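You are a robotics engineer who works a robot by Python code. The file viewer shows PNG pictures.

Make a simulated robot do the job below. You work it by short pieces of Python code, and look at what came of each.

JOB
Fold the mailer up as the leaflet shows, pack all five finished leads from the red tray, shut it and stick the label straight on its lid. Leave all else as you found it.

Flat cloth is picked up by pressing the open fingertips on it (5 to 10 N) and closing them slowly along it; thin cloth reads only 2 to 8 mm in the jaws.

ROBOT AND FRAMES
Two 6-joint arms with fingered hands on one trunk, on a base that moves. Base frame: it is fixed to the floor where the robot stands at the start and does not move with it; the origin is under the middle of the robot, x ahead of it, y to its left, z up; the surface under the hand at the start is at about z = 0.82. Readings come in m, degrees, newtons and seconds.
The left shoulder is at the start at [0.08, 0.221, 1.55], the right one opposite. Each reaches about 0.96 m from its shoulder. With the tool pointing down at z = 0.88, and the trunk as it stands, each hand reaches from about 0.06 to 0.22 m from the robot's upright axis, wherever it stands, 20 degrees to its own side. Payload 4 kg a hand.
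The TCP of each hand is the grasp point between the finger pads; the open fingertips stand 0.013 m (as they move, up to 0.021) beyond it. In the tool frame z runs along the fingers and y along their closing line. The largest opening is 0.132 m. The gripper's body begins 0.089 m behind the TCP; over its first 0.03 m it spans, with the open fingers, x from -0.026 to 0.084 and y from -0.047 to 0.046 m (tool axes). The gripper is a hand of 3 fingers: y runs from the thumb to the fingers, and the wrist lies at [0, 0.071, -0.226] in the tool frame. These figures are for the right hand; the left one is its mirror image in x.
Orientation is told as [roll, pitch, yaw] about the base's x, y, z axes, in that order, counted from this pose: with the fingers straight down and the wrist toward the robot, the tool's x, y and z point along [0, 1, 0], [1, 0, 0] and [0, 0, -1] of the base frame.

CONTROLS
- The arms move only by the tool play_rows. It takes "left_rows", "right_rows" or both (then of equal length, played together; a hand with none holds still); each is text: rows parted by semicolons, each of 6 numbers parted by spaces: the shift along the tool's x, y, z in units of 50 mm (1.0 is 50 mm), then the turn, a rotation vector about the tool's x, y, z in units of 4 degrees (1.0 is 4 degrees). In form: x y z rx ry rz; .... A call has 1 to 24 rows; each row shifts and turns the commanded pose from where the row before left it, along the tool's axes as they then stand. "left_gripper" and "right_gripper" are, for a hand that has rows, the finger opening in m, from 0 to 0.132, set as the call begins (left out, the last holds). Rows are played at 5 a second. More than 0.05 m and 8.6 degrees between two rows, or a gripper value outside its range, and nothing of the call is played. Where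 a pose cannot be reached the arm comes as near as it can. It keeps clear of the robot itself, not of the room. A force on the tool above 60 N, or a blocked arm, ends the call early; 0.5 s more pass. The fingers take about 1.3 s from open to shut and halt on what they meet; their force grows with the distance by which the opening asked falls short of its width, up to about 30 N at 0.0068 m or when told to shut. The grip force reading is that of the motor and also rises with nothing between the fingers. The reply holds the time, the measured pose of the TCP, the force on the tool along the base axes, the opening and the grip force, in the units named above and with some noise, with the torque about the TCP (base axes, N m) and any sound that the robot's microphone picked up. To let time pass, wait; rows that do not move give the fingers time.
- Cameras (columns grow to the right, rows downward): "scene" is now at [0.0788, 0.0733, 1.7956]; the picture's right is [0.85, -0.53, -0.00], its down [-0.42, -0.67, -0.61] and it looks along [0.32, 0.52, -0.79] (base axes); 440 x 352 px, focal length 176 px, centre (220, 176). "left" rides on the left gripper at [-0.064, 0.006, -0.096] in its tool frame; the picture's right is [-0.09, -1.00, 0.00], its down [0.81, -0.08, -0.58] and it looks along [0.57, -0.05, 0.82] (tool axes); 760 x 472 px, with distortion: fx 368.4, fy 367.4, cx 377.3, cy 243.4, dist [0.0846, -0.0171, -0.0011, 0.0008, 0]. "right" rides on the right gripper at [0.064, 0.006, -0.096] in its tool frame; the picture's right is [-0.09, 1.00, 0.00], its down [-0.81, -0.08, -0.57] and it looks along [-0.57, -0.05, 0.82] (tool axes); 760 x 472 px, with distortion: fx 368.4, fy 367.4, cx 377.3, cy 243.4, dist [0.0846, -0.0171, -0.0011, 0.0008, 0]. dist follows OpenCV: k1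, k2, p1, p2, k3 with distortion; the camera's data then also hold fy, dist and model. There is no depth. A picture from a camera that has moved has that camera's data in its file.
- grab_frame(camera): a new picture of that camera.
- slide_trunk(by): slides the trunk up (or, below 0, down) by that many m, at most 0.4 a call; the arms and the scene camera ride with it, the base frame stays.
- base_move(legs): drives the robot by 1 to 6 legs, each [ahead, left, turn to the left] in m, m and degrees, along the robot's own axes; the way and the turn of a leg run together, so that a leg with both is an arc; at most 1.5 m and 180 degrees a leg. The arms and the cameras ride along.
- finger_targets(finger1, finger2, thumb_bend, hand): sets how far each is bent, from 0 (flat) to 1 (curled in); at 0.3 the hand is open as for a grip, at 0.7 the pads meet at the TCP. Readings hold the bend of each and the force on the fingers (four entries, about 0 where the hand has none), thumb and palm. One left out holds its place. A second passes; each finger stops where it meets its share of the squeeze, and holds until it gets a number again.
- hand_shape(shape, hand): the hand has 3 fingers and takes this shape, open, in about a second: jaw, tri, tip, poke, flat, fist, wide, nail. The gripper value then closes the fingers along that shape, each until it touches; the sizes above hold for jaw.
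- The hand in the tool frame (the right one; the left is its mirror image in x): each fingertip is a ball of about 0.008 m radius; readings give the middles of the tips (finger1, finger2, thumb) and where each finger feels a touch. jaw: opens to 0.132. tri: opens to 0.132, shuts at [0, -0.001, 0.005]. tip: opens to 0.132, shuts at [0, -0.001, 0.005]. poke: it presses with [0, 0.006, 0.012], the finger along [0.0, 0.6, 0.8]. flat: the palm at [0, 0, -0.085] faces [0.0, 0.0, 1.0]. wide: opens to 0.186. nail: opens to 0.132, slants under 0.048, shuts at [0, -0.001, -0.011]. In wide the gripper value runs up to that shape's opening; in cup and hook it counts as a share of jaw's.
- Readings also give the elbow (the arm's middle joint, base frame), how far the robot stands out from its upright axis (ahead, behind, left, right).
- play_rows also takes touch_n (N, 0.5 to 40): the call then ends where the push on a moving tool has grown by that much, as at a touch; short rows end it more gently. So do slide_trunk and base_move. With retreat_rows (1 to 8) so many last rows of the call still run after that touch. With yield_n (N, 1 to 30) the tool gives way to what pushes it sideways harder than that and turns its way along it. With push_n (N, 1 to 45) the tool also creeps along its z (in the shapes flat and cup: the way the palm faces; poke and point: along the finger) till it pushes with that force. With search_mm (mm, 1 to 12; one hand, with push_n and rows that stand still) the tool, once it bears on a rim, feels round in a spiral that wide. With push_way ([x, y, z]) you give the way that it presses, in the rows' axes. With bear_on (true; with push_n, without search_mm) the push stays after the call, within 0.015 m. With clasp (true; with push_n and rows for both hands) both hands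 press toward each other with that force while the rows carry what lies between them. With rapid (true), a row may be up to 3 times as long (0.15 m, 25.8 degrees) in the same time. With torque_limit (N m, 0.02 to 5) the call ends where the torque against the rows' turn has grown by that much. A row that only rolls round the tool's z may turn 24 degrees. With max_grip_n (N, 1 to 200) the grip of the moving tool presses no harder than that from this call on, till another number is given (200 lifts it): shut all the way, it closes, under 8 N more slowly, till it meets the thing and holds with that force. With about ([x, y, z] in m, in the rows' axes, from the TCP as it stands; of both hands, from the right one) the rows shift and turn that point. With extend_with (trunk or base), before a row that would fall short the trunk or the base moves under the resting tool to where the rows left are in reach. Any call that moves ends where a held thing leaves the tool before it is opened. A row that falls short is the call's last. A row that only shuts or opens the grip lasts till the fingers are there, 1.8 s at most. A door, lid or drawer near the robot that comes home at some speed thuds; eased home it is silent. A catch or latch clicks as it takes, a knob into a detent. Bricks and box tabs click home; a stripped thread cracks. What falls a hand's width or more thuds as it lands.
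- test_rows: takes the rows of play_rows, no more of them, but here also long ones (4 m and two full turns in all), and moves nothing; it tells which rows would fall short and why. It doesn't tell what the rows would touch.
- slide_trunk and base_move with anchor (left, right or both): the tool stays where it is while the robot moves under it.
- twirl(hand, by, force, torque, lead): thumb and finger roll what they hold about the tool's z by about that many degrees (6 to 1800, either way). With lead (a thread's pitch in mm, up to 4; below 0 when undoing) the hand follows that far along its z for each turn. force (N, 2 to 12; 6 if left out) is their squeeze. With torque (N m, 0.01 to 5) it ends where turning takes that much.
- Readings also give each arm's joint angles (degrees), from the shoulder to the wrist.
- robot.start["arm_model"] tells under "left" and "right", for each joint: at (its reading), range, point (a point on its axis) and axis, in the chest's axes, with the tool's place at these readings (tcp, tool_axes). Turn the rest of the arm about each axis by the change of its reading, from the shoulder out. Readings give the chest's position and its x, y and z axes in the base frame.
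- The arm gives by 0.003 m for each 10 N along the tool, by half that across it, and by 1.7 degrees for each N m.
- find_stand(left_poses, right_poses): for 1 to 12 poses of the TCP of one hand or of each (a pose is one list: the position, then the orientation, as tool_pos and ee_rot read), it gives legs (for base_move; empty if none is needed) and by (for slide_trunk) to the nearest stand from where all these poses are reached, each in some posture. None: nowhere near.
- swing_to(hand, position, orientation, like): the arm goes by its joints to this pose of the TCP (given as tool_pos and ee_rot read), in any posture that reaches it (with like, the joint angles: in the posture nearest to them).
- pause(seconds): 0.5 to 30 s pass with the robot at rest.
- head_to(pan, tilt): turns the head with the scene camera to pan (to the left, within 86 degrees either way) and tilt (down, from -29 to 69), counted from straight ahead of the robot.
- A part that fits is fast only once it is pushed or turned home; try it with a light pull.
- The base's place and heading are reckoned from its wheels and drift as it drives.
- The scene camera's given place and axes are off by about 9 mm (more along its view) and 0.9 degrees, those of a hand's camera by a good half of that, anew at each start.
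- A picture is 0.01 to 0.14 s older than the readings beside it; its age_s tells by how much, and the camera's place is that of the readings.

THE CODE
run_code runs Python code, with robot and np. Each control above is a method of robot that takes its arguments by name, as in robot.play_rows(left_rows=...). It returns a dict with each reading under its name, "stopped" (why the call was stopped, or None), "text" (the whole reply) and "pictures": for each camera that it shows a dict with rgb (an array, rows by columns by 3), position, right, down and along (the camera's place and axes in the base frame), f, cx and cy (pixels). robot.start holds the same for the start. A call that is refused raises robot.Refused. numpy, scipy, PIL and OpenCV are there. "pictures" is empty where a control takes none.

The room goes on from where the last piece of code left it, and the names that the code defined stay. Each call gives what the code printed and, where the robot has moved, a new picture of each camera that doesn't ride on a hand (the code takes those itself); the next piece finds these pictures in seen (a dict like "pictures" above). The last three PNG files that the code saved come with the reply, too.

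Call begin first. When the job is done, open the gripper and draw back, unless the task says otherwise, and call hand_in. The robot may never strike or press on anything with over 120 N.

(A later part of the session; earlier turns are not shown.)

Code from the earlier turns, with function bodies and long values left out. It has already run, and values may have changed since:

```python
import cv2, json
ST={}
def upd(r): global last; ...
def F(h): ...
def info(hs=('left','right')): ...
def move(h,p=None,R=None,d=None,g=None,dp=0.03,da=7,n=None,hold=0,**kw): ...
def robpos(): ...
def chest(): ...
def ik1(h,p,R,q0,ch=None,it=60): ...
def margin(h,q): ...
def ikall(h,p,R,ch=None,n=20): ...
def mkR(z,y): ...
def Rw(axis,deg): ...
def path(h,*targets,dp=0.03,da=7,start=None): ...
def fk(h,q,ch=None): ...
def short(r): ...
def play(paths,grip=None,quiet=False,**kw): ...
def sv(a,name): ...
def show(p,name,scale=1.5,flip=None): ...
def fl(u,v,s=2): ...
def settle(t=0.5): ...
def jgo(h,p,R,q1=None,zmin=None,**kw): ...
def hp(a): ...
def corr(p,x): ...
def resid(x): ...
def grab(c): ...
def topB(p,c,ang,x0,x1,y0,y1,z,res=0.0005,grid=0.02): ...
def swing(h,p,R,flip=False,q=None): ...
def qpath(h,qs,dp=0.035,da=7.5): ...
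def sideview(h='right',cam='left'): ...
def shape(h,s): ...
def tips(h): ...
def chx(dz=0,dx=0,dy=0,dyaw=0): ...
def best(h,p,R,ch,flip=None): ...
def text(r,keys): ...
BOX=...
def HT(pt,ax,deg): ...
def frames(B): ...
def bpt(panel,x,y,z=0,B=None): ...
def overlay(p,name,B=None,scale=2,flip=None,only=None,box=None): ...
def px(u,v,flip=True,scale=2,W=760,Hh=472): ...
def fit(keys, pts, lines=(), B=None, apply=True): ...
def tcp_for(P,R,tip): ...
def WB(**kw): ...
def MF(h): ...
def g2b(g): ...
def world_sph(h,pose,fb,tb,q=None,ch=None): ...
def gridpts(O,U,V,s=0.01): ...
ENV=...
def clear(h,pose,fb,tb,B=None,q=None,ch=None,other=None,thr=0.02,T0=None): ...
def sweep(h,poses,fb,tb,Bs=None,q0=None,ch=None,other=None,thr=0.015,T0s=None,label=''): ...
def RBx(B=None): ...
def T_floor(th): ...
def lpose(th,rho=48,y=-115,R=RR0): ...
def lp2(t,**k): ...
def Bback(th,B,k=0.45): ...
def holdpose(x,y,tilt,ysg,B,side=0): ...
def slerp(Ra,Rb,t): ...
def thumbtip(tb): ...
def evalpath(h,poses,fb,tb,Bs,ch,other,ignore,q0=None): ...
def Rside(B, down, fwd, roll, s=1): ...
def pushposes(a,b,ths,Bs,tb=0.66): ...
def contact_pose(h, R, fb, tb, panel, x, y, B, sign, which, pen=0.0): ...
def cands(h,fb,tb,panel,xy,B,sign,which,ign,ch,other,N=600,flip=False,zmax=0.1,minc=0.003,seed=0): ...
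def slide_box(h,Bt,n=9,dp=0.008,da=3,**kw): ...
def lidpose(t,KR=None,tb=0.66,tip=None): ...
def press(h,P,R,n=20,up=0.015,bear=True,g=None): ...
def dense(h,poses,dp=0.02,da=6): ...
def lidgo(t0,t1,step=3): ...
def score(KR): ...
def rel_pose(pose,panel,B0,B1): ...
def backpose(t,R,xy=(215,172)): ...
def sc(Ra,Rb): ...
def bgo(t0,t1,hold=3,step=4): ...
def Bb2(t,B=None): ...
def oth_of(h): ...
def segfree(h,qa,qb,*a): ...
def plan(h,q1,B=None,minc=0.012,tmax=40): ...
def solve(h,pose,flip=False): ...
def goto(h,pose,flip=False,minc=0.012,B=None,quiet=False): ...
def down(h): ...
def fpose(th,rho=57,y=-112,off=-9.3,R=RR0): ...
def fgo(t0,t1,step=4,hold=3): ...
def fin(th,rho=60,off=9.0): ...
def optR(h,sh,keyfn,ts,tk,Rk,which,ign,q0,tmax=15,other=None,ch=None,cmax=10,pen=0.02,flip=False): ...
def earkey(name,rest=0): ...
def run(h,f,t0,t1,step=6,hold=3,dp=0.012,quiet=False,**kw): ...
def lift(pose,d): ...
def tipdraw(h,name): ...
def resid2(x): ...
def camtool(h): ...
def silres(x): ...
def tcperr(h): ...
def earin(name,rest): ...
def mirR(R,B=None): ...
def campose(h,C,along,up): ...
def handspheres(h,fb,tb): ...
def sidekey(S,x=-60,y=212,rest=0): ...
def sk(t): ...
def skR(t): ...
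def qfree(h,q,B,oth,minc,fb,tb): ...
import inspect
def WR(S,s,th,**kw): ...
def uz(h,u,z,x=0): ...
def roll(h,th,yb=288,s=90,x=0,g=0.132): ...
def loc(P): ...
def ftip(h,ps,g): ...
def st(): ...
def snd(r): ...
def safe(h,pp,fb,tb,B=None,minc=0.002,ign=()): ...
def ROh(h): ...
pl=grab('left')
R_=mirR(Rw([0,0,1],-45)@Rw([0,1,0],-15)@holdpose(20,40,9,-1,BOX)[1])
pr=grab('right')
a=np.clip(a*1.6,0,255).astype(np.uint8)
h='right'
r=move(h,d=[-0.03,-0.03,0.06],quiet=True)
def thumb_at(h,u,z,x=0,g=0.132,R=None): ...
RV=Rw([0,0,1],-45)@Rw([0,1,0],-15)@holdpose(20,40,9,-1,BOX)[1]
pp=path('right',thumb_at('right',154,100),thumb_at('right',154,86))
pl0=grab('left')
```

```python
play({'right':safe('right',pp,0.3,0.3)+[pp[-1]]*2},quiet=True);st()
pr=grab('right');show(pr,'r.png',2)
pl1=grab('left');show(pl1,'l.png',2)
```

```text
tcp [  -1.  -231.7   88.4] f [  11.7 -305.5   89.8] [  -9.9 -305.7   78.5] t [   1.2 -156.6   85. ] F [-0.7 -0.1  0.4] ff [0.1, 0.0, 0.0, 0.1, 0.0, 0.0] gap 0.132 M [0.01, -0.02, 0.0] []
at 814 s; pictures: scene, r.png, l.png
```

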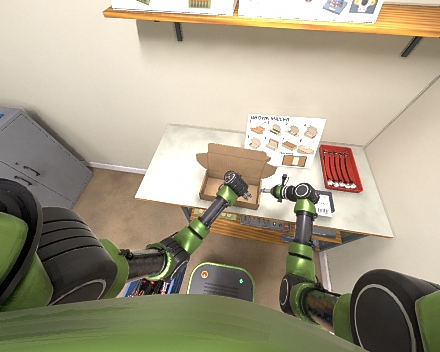

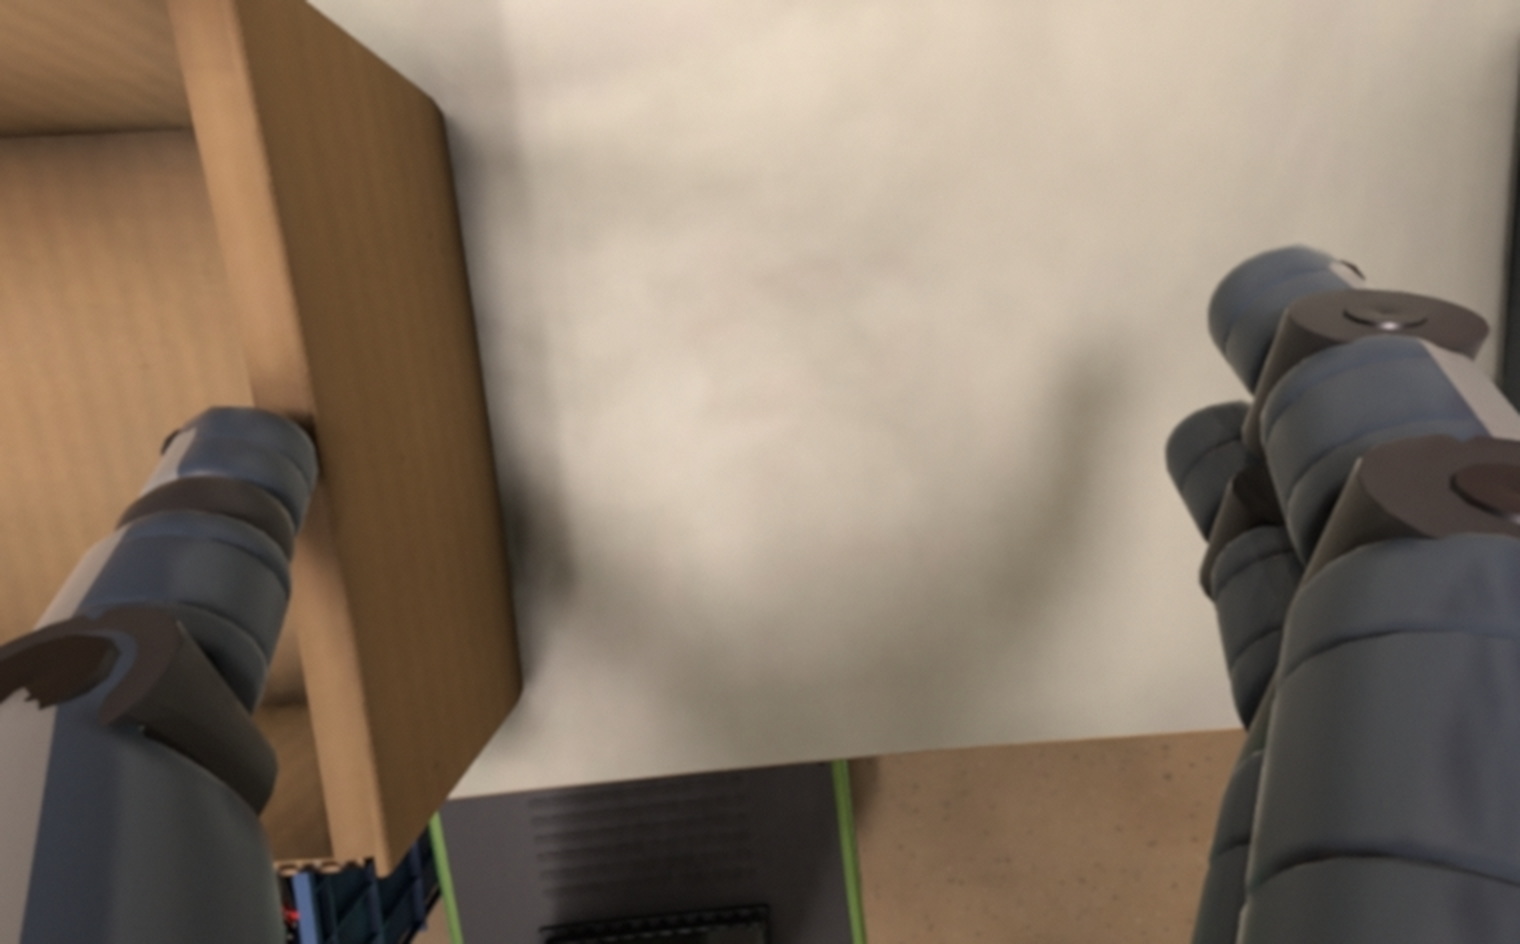

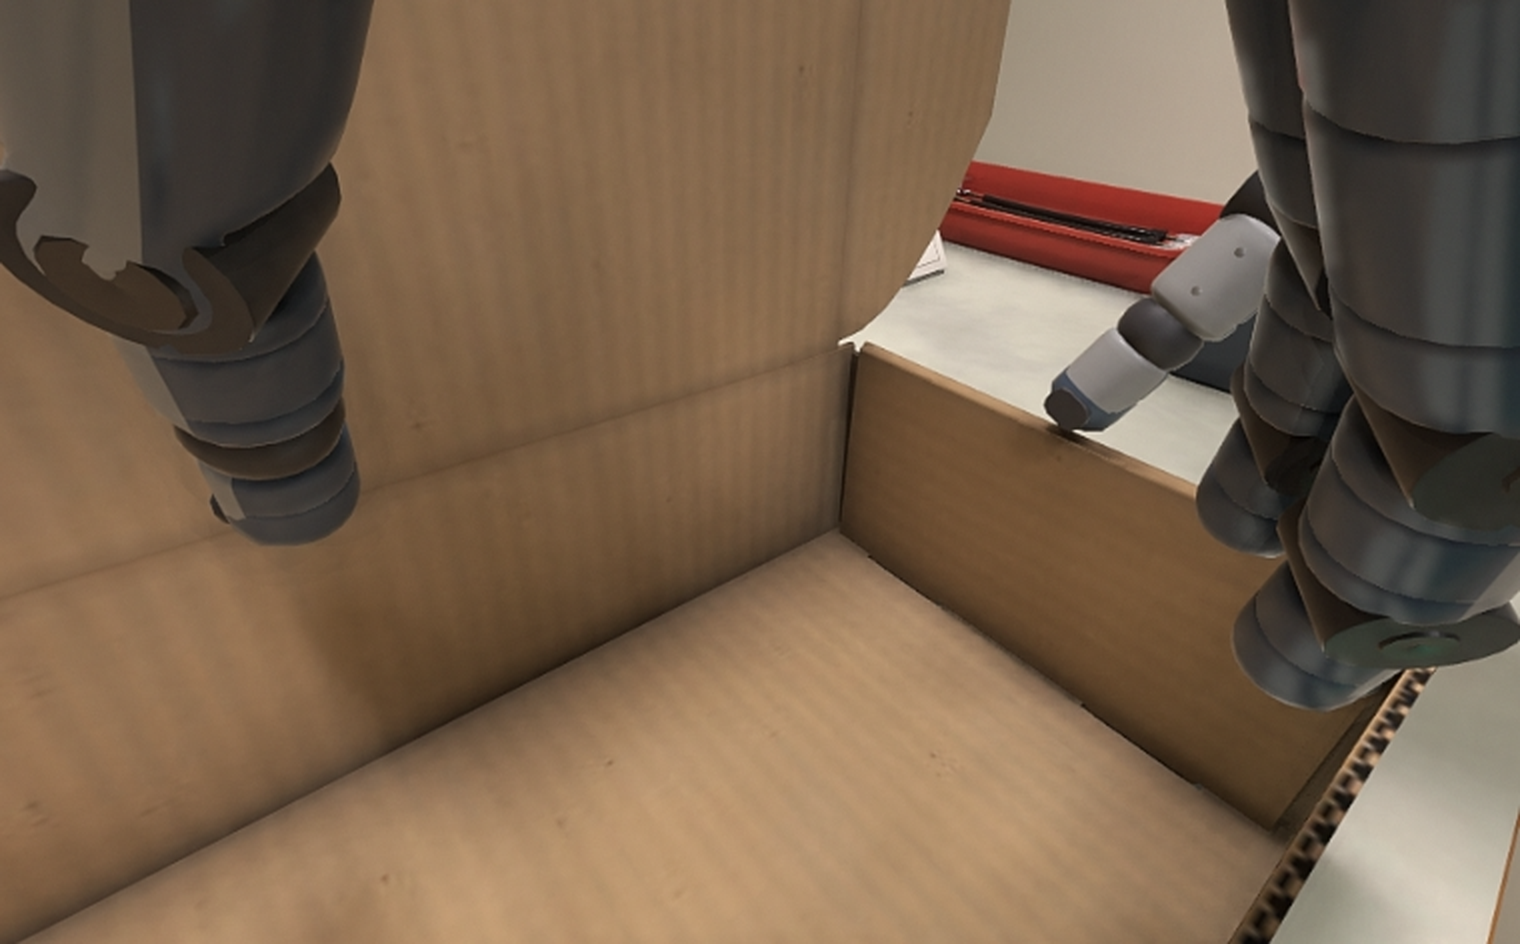

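```python
inw=RBx(BOX)@np.array([0,1.,0])
r=move(h,d=inw*0.0025,n=1,hold=1,quiet=True);st()
r=move(h,d=[0,0,-0.008],dp=0.002,touch_n=2,quiet=True);st();snd(r)
r=move(h,hold=8,push_n=10,push_way=down(h),quiet=True,bear_on=True);st();snd(r)
pl2=grab('left')
def zz(p): 
    a=p['rgb'][::-1,::-1][160:430,400:660].astype(np.float32);a=np.clip(a*1.5,0,255).astype(np.uint8);return cv2.resize(a,None,fx=3.5,fy=3.5,interpolation=cv2.INTER_CUBIC)
sv(np.hstack([zz(pl1),zz(pl2)]),'z.png')
```

```text
tcp [  -2.3 -226.5   88.8] f [  10.4 -300.2   90.2] [ -11.2 -300.4   78.9] t [  -0.  -151.3   85.4] F [ 0.4 -1.7 -0.9] ff [0.0, 0.0, 0.0, 0.1, 0.1, 0.1] gap 0.132 M [-0.03, -0.03, 0.01] []
!! heard: click, click
!! stopped in row 4 (right hand): the force on the tool changed by as much as was asked; the commanded pose now lies on the row's line, as far along as the tool got
tcp [  -2.3 -226.7   85.7] f [  10.3 -300.5   86.9] [ -11.3 -300.6   75.6] t [   0.1 -151.5   82.5] F [-0.6 -0.4  1.3] ff [0.0, 0.2, 0.1, 0.1, 0.9, 0.0] gap 0.132 M [0.05, 0.01, 0.04] [('heard', 'click, click')]
SOUND ['heard: click, click']
tcp [  -2.8 -226.    81.8] f [   9.8 -299.8   81.6] [ -11.8 -299.7   70.2] t [  -0.6 -149.7   79. ] F [-0.9  0.7  9.8] ff [0.0, 0.0, 0.0, 0.1, 10.0, 0.0] gap 0.132 M [0.73, 0.17, 0.02] []
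at 819 s; pictures: scene, z.png
```

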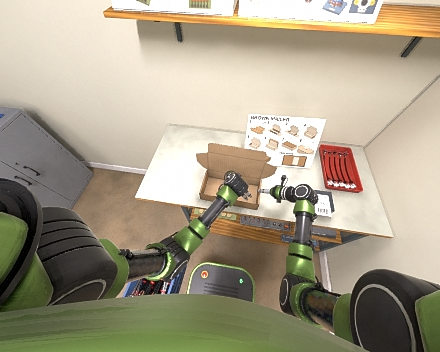

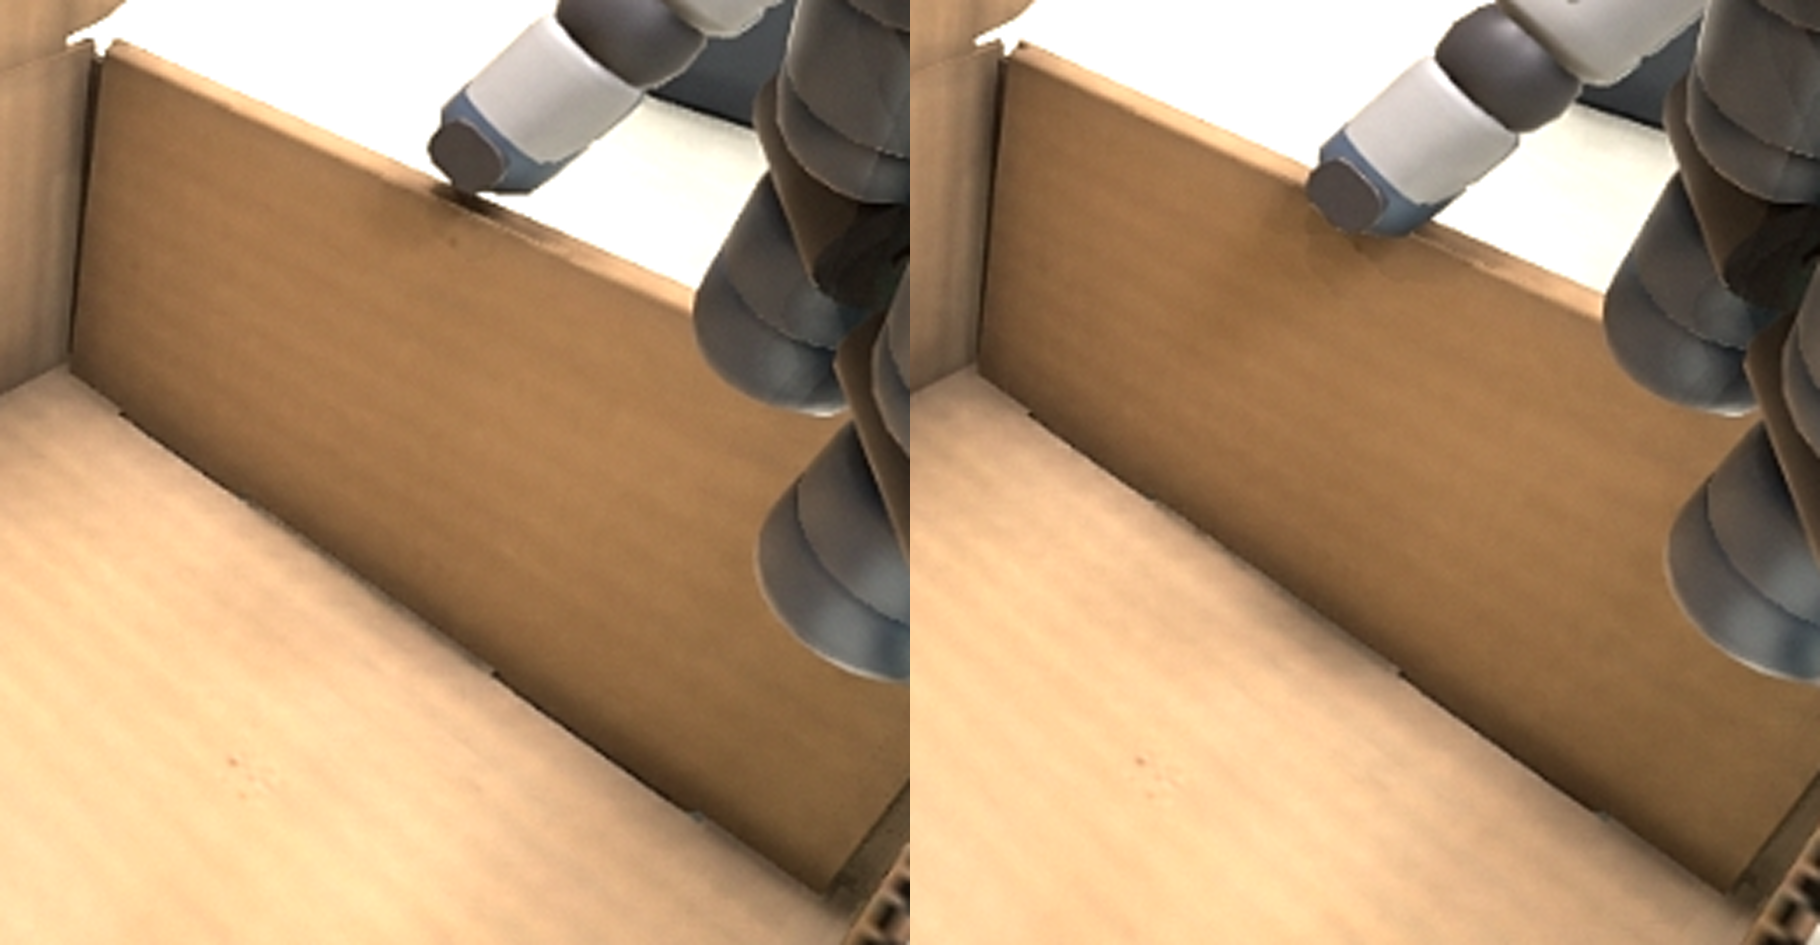

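```python
r=settle(6)
r=move(h,d=[0,0,0.012],dp=0.004,hold=3,quiet=True);st();snd(r)
r=settle(2)
pl3=grab('left')
def zz2(p): 
    a=p['rgb'][::-1,::-1][320:420,500:640].astype(np.float32);a=np.clip(a*1.5,0,255).astype(np.uint8);return cv2.resize(a,None,fx=5,fy=5,interpolation=cv2.INTER_CUBIC)
def zz3(p): 
    a=p['rgb'][::-1,::-1][160:230,410:550].astype(np.float32);a=np.clip(a*1.2,0,255).astype(np.uint8);return cv2.resize(a,None,fx=5,fy=5,interpolation=cv2.INTER_CUBIC)
sv(np.vstack([np.hstack([zz3(p) for p in (pl1,pl2,pl3)]),np.hstack([zz2(p) for p in (pl1,pl2,pl3)])]),'z.png')
r=move(h,d=[0,0,-0.014],dp=0.002,touch_n=3,quiet=True);st();snd(r)
r=move(h,d=[0,0,0.012],dp=0.004,hold=1,quiet=True);snd(r)
```

```text
tcp [  -2.7 -226.7   89. ] f [  10.1 -300.4   90.1] [ -11.6 -300.6   78.9] t [  -0.6 -151.7   85.3] F [ 0.3  0.4 -0.4] ff [0.0, 0.0, 0.0, 0.1, 0.0, 0.0] gap 0.1319 M [0.0, 0.04, 0.0] []
!! stopped in row 6 (right hand): the force on the tool changed by as much as was asked; the commanded pose now lies on the row's line, as far along as the tool got
tcp [  -2.1 -227.8   83.7] f [  10.4 -301.6   84.2] [ -11.3 -301.5   72.9] t [   0.2 -152.8   80.6] F [0.7 1.5 1.6] ff [0.0, 0.0, 0.1, 0.0, 1.5, 0.0] gap 0.1315 M [0.09, 0.02, 0.0] []
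at 830 s; pictures: scene
```

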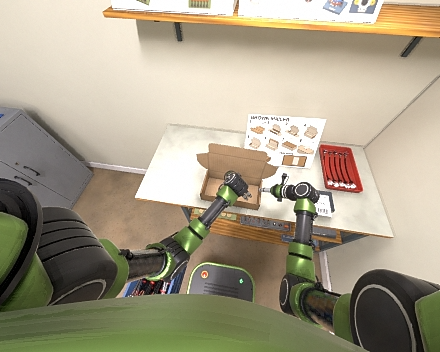

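```python
a=np.vstack([np.hstack([zz3(p) for p in (pl1,pl2,pl3)]),np.hstack([zz2(p) for p in (pl1,pl2,pl3)])])
sv(cv2.resize(a,None,fx=0.8,fy=0.8,interpolation=cv2.INTER_AREA),'z.png')
```

```text
at 830 s; pictures: z.png
```

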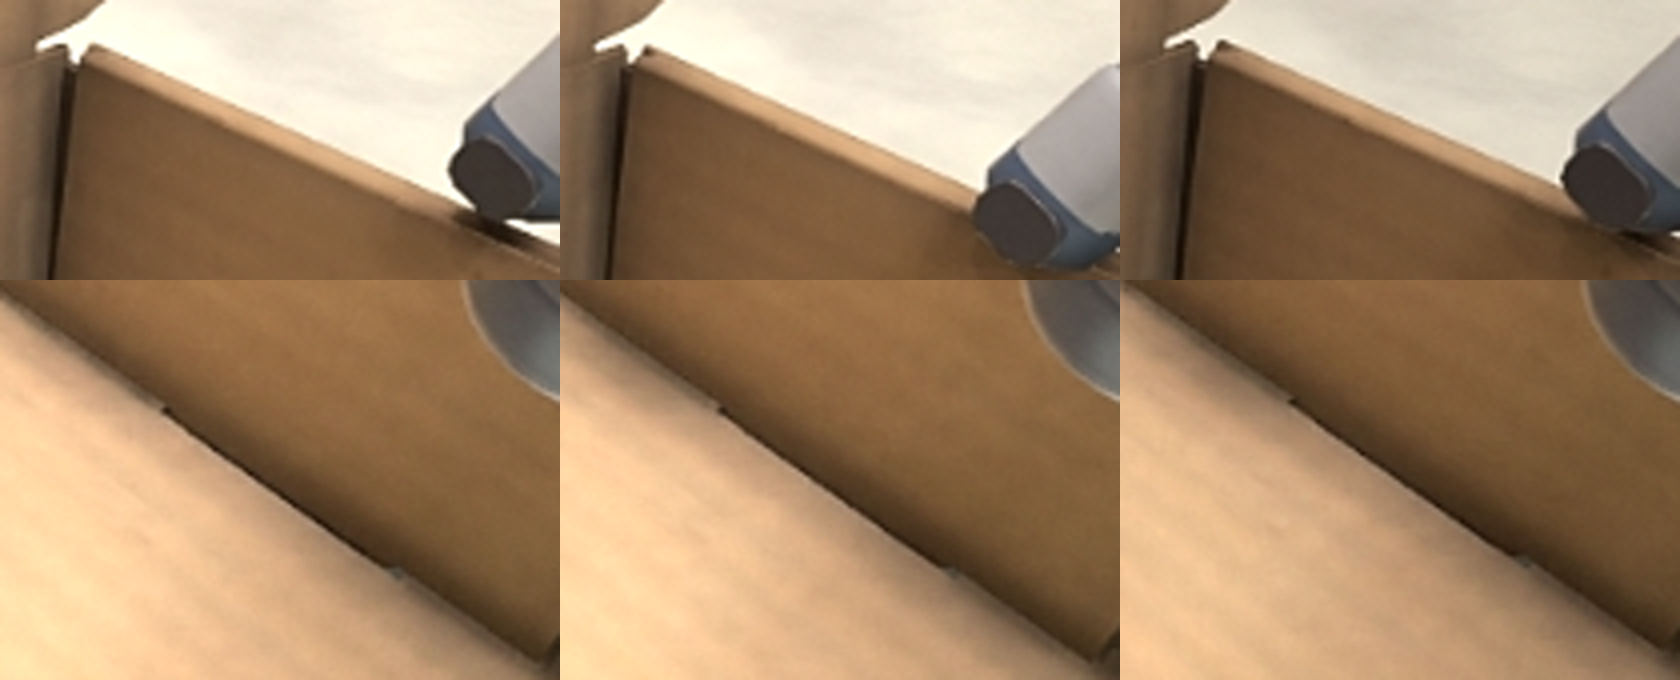

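```python
play({'right':safe('right',path('right',thumb_at('right',170,120),thumb_at('right',230,170,-30)),0.3,0.3,minc=0.0)},quiet=True)
h='left'
r=move(h,d=[-0.02,0.03,0.05],quiet=True)
goto(h,thumb_at(h,165,140,-10))
play({h:safe(h,path(h,thumb_at(h,151,100),thumb_at(h,151,88)),0.3,0.3)},quiet=True);r=move(h,hold=2,quiet=True);st()
pl=grab('left');overlay(pl,'l.png')
```

```text
left n 11 min [0.6262 0.3765 0.9811] max [0.6926 0.4343 1.0916]
left n 22 min [0.646  0.4443 0.9656] max [0.7206 0.6304 1.0927]
left p [0.6409 0.6316 0.9668] rpy [-24.9  -0.2  87.9] F [-0.2 -0.3 -0.5] gap 0.1316 gf 0.0 ff [0.0, 0.0, 0.0, 0.0, 0.1, 0.0] q [16.6, 3.3, 0.0, 101.8, 45.6, -95.0, 70.0]
tcp [ -0.1 222.7  92.2] f [ 12.7 296.3  93. ] [ -8.6 296.5  82.7] t [  1.8 147.8  90.2] F [-0.3  0.9  1. ] ff [0.0, 0.0, 0.0, 0.0, 0.1, 0.1] gap 0.1316 M [0.02, 0.0, 0.02] []
at 843 s; pictures: scene, l.png
```

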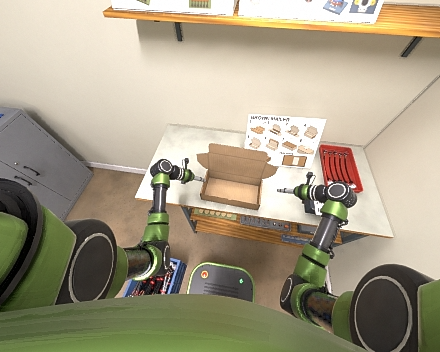

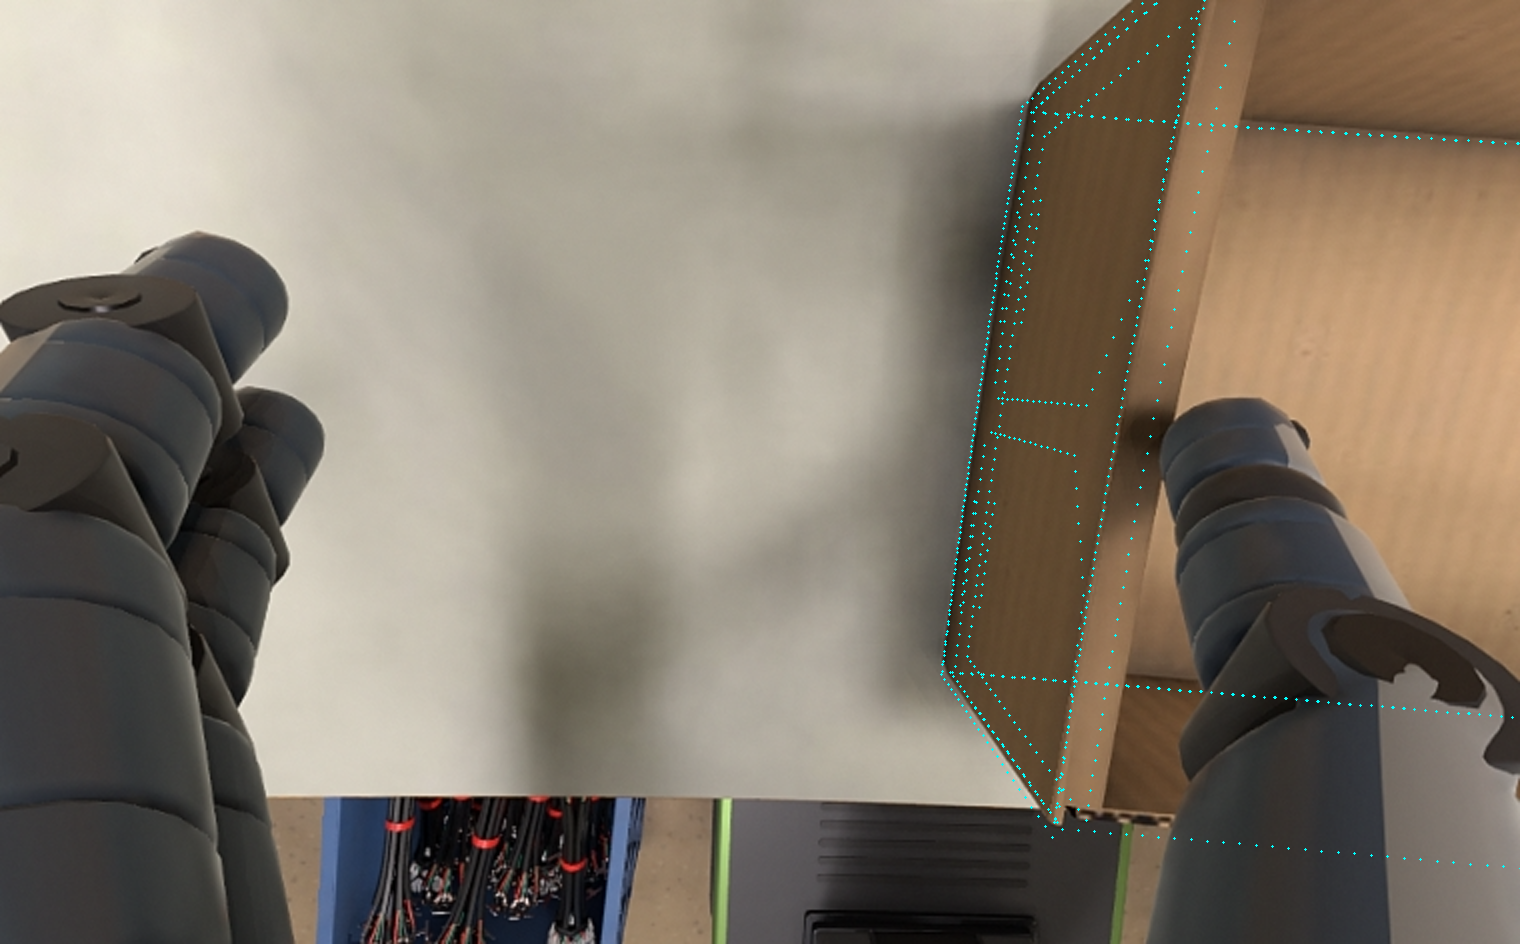

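```python
r=move(h,d=inw*0.002,n=1,hold=1,quiet=True);st()
r=move(h,d=[0,0,-0.014],dp=0.002,touch_n=2,quiet=True);st();snd(r)
r=move(h,hold=20,push_n=10,push_way=down(h),quiet=True);st();snd(r)
r=move(h,d=[0,0,0.015],dp=0.005,quiet=True);snd(r)
play({h:path(h,thumb_at(h,170,130),thumb_at(h,230,190,-40))},quiet=True);info()
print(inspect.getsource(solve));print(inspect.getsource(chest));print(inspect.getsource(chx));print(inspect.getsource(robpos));print(ENV)
```

```text
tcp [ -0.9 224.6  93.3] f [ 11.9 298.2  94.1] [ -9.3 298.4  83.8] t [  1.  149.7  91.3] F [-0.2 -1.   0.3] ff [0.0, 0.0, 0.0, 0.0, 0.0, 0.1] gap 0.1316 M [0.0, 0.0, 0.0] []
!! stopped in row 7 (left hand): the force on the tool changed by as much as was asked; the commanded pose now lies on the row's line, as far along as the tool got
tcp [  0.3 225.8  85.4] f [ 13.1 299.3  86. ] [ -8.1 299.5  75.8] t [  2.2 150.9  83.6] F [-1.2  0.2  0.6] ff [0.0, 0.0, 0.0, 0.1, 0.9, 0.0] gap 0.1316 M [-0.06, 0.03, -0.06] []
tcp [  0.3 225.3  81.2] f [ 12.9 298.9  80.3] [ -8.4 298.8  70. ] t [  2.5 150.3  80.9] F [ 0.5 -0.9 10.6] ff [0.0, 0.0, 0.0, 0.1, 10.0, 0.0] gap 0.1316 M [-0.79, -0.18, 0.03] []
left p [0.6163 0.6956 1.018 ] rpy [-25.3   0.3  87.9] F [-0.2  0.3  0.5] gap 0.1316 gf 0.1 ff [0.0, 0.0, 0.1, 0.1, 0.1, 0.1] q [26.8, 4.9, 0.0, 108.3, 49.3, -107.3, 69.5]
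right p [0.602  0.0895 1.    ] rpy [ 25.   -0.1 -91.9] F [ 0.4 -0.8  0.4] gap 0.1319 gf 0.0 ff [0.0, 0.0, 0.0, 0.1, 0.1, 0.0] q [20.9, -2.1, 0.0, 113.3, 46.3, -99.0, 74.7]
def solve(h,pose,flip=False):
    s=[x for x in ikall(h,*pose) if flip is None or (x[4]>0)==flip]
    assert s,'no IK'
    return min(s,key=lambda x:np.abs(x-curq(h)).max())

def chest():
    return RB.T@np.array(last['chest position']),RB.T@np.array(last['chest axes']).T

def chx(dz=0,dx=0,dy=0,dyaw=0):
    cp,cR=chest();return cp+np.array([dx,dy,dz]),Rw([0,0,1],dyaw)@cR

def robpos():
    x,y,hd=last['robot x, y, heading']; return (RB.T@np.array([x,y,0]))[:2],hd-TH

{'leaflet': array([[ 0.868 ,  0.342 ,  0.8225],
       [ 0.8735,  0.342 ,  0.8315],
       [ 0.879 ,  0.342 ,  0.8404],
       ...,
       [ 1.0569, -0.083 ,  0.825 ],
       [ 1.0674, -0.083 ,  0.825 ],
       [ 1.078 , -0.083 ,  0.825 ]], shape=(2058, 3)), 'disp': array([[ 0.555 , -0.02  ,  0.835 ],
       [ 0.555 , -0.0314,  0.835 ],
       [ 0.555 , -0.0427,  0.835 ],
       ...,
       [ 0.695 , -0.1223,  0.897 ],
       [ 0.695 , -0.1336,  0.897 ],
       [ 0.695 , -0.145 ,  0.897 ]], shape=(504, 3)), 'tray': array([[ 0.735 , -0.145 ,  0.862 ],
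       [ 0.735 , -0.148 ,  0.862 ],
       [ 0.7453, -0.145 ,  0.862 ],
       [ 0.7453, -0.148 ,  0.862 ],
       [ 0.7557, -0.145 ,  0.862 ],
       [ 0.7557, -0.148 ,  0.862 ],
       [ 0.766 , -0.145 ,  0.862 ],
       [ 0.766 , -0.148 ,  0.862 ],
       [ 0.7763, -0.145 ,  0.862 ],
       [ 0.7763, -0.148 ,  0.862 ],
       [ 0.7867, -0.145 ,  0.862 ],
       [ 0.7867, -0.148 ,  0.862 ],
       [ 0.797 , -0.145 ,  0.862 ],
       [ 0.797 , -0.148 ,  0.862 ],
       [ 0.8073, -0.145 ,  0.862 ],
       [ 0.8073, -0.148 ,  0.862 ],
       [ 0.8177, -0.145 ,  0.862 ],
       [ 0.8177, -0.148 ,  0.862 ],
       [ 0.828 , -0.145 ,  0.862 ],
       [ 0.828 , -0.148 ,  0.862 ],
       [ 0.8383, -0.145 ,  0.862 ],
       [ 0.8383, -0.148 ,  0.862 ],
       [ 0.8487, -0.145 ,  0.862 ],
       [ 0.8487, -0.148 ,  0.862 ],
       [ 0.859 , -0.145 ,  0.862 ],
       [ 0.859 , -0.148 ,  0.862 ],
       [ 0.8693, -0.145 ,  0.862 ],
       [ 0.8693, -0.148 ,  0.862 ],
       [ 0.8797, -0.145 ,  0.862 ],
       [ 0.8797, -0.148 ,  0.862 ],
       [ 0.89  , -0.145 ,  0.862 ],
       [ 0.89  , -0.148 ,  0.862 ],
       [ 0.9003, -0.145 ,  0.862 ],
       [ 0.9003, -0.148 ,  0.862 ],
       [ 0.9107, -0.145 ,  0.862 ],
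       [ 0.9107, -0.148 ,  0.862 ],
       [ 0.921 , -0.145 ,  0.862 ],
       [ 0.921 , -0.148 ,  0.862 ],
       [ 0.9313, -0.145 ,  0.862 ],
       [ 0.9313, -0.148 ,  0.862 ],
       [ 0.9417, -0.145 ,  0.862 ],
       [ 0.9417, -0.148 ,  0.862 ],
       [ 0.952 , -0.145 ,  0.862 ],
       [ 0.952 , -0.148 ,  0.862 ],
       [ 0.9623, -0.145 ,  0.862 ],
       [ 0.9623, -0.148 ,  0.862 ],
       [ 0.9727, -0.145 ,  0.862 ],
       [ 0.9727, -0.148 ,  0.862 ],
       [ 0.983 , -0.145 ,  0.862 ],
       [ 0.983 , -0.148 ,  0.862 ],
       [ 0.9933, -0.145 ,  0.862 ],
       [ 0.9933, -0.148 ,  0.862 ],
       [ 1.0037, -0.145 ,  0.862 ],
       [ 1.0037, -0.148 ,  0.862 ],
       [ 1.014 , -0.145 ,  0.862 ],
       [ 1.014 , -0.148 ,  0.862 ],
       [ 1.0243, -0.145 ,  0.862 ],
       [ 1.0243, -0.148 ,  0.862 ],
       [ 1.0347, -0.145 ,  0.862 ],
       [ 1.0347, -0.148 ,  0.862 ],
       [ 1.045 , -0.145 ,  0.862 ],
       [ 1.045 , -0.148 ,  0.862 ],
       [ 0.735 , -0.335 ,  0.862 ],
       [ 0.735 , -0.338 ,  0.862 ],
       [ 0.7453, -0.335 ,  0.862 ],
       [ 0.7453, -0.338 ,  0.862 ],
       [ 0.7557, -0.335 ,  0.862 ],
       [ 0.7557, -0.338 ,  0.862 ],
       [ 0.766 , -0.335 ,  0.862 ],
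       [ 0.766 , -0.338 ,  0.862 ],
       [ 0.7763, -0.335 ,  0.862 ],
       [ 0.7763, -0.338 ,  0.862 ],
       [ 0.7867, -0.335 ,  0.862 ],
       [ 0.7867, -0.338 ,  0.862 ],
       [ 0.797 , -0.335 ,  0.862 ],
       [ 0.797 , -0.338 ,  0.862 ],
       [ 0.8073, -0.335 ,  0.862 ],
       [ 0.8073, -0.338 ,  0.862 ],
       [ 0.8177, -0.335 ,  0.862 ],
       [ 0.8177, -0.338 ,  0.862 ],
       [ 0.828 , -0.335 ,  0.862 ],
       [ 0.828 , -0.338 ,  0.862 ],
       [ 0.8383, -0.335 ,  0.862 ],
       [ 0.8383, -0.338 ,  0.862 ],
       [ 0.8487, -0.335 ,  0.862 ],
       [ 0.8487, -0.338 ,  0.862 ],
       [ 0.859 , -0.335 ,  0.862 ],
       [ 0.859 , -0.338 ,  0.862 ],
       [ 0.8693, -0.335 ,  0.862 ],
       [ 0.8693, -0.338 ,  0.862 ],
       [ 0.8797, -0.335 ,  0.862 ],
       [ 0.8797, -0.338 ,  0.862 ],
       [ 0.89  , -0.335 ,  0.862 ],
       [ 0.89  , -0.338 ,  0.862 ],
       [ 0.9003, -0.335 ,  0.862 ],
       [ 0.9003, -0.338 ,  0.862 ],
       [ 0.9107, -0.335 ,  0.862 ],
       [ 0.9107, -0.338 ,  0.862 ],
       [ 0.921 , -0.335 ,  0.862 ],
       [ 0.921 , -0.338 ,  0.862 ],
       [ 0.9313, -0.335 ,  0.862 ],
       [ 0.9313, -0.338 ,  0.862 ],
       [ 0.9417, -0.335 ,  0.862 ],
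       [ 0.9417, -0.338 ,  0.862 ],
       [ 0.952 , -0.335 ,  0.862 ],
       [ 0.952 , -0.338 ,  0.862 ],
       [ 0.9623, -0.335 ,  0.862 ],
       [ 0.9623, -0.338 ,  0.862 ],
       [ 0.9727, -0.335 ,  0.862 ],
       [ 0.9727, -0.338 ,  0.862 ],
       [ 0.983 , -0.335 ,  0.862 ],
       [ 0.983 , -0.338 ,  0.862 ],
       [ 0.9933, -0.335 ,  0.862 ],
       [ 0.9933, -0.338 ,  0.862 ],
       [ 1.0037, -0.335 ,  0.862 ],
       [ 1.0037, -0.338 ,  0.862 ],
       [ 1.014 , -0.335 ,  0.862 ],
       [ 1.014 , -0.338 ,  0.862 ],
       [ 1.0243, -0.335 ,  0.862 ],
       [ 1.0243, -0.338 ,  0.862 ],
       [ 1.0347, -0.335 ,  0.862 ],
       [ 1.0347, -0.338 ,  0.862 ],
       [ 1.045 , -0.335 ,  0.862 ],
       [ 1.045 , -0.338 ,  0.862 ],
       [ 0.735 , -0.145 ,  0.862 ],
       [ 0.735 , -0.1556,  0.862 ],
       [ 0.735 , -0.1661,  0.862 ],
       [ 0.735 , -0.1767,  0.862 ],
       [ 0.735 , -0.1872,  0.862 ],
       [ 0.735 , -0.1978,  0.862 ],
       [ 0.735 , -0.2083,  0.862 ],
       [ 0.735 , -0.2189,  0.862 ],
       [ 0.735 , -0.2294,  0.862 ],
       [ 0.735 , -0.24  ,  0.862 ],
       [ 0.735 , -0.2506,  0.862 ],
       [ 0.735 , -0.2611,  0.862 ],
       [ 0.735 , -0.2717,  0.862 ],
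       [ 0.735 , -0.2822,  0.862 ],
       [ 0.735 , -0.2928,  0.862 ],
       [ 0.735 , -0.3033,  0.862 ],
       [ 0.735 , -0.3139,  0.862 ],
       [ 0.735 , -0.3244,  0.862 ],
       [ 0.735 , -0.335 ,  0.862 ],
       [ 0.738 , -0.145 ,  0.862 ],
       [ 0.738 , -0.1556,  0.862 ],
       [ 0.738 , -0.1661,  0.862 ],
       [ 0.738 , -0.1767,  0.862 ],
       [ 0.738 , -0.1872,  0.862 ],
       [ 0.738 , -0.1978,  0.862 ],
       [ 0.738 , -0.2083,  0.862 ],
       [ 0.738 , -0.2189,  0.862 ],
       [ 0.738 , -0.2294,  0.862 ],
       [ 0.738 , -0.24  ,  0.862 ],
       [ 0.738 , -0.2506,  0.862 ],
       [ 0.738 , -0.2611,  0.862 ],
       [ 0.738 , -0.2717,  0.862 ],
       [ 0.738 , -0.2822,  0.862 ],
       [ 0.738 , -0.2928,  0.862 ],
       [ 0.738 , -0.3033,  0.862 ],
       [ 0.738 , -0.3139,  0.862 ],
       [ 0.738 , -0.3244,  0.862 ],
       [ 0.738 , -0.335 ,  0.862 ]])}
at 853 s; pictures: scene
```

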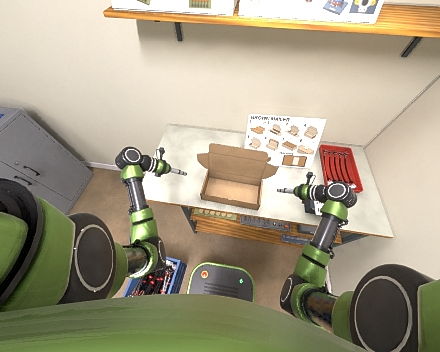

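```python
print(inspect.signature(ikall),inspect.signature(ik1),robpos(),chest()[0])
def best(h,pose,ch):
    s=ikall(h,*pose,ch=ch)
    s=[x for x in s if x[4]<0 and x[1]>-25]
    if not s: return None
    x=max(s,key=lambda x:margin(h,x));return x,margin(h,x)
import itertools
for dx,dy,dz in [(0.1,-0.15,-0.1),(0.1,-0.15,-0.2),(0.1,-0.25,-0.1),(0.1,-0.25,-0.2),(0.1,-0.25,0)]:
    ch=chx(dz,dx,dy);print('--',dx,dy,dz)
    for name,P,R in [('tray thumbL',[0.89,-0.30,0.835],mkR([0.2,0,-1],[0,-1,0])),('tray thumbR',[0.89,-0.30,0.835],mkR([0.2,0,-1],[0,1,0])),
                     ('tray thumbL up',[0.89,-0.2,1.02],mkR([0.2,0,-1],[0,-1,0])),('tray thumbR up',[0.89,-0.2,1.02],mkR([0.2,0,-1],[0,1,0])),
                     ('box thumb far',[0.645,0.39,0.84],mkR([0,0.2,-1],[-1,0,0])),('box thumb far up',[0.62,0.39,1.02],mkR([0,0.2,-1],[-1,0,0])),
                     ('box thumb near',[0.645,0.39,0.84],mkR([0.35,0.2,-1],[1,0,0]))]:
        b=best('right',(np.array(P),R),ch)
        print(name,None if b is None else (b[0].round(0).astype(int).tolist(),round(b[1])))
```

```text
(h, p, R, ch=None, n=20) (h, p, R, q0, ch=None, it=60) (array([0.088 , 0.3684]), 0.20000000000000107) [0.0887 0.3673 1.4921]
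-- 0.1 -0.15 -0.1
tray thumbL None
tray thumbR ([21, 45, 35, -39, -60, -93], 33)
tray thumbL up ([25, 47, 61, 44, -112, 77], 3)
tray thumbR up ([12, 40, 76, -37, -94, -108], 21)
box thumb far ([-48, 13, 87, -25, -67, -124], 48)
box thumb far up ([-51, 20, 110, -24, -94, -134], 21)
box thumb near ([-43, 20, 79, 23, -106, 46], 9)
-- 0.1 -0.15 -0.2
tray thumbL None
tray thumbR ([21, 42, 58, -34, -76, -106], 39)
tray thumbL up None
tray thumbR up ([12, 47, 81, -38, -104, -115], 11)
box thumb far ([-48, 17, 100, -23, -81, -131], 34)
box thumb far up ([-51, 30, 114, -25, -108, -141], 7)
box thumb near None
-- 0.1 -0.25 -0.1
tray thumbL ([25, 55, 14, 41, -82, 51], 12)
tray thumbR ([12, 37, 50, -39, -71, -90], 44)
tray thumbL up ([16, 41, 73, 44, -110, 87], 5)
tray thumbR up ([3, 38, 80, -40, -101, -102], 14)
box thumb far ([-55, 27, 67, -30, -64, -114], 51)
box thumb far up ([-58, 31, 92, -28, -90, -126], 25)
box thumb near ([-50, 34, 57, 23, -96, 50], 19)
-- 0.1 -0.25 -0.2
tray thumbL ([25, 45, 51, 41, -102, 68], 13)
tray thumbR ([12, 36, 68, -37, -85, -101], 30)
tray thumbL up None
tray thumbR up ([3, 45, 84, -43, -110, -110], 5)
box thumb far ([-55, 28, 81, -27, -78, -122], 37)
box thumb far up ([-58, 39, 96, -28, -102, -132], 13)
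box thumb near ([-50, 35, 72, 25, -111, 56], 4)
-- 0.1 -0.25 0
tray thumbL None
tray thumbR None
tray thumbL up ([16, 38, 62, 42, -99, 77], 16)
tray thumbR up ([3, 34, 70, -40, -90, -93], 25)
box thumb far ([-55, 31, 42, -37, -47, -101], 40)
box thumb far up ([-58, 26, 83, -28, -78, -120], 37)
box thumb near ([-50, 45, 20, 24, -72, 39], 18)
at 853 s; pictures: none, as the robot has not moved
```

```python
RL=mkR([0.6,-0.25,-0.75],[0,-1,0.3])
RT=mkR([0.3,0,-1],[0,1,0])
for h,ps in (('left',(np.array([0.44,0.80,1.17]),RL)),('right',(np.array([0.62,0.0,1.15]),RT))):
    print(h,best(h,ps,None))
goto('right',(np.array([0.62,0.0,1.15]),RT))
goto('left',(np.array([0.44,0.80,1.17]),RL))
```

```text
left (array([  55.3383,   -4.9523,  146.888 ,    9.0497, -103.5604, -122.3215]), 0.11200853376348618)
right (array([  11.0204,   15.4103,  121.7741,  -38.4823, -108.0489, -116.6765]), 6.951079533388267)
right n 29 min [0.6134 0.0023 1.0063] max [0.7033 0.08   1.1494]
right p [ 0.6203 -0.0002  1.1484] rpy [-16.5   0.   90. ] F [ 0.5 -0.1 -0.3] gap 0.1319 gf 0.0 ff [0.0, 0.1, 0.0, 0.0, 0.0, 0.0] q [11.5, 15.0, 0.0, 122.4, -38.1, -108.1, -117.0]
left n 27 min [0.443  0.7072 1.0264] max [0.6386 0.8024 1.1826]
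!! left hand out of reach, approached as far as the arm can: row 1 (row 1: joint 3 at its end (1 is at the shoulder); short by 0.008 m and 0.0 degrees)
left p [0.444  0.8031 1.1684] rpy [ 37.4 -17.7 -90.7] F [ 0.2 -0.7 -0.6] gap 0.1316 gf 0.1 ff [0.0, 0.0, 0.0, 0.0, 0.0, 0.0] q [55.6, -5.1, 0.0, 146.8, 9.2, -103.2, -122.4]
at 867 s; pictures: scene
```

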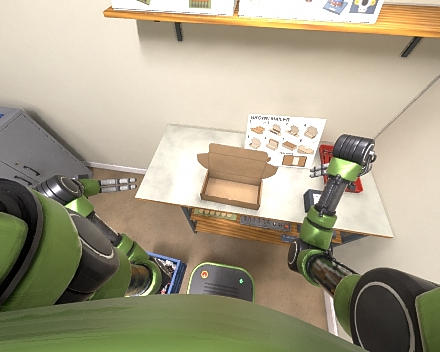

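```python
print(last['stands out'])
r=upd(robot.base_move(legs=[[0.0,-0.2,0],[0.09,0,0]]));short(r);print(robpos())
r=upd(robot.slide_trunk(by=-0.09));short(r)
r=upd(robot.head_to(pan=-10,tilt=52))
settle(1);info()
pr=grab('right');show(pr,'r.png',2);pl=grab('left');overlay(pl,'l.png')
```

```text
[0.555, 0.29, 0.518, 0.457]
(array([0.1771, 0.1608]), 0.7999999999999989)
left p [0.5348 0.5963 1.0779] rpy [ 37.5 -17.7 -90.5] F [-0.2  1.4  0.3] gap 0.1316 gf 0.1 ff [0.0, 0.0, 0.0, 0.1, 0.0, 0.1] q [55.6, -5.3, 0.0, 146.7, 9.2, -102.9, -122.5]
right p [ 0.7146 -0.2066  1.0584] rpy [-16.3   0.   90.2] F [-0.3 -0.8 -0.1] gap 0.1319 gf 0.1 ff [0.0, 0.0, 0.1, 0.0, 0.0, 0.0] q [11.5, 14.9, 0.0, 122.1, -38.2, -108.0, -117.0]
at 874 s; pictures: scene, r.png, l.png
```

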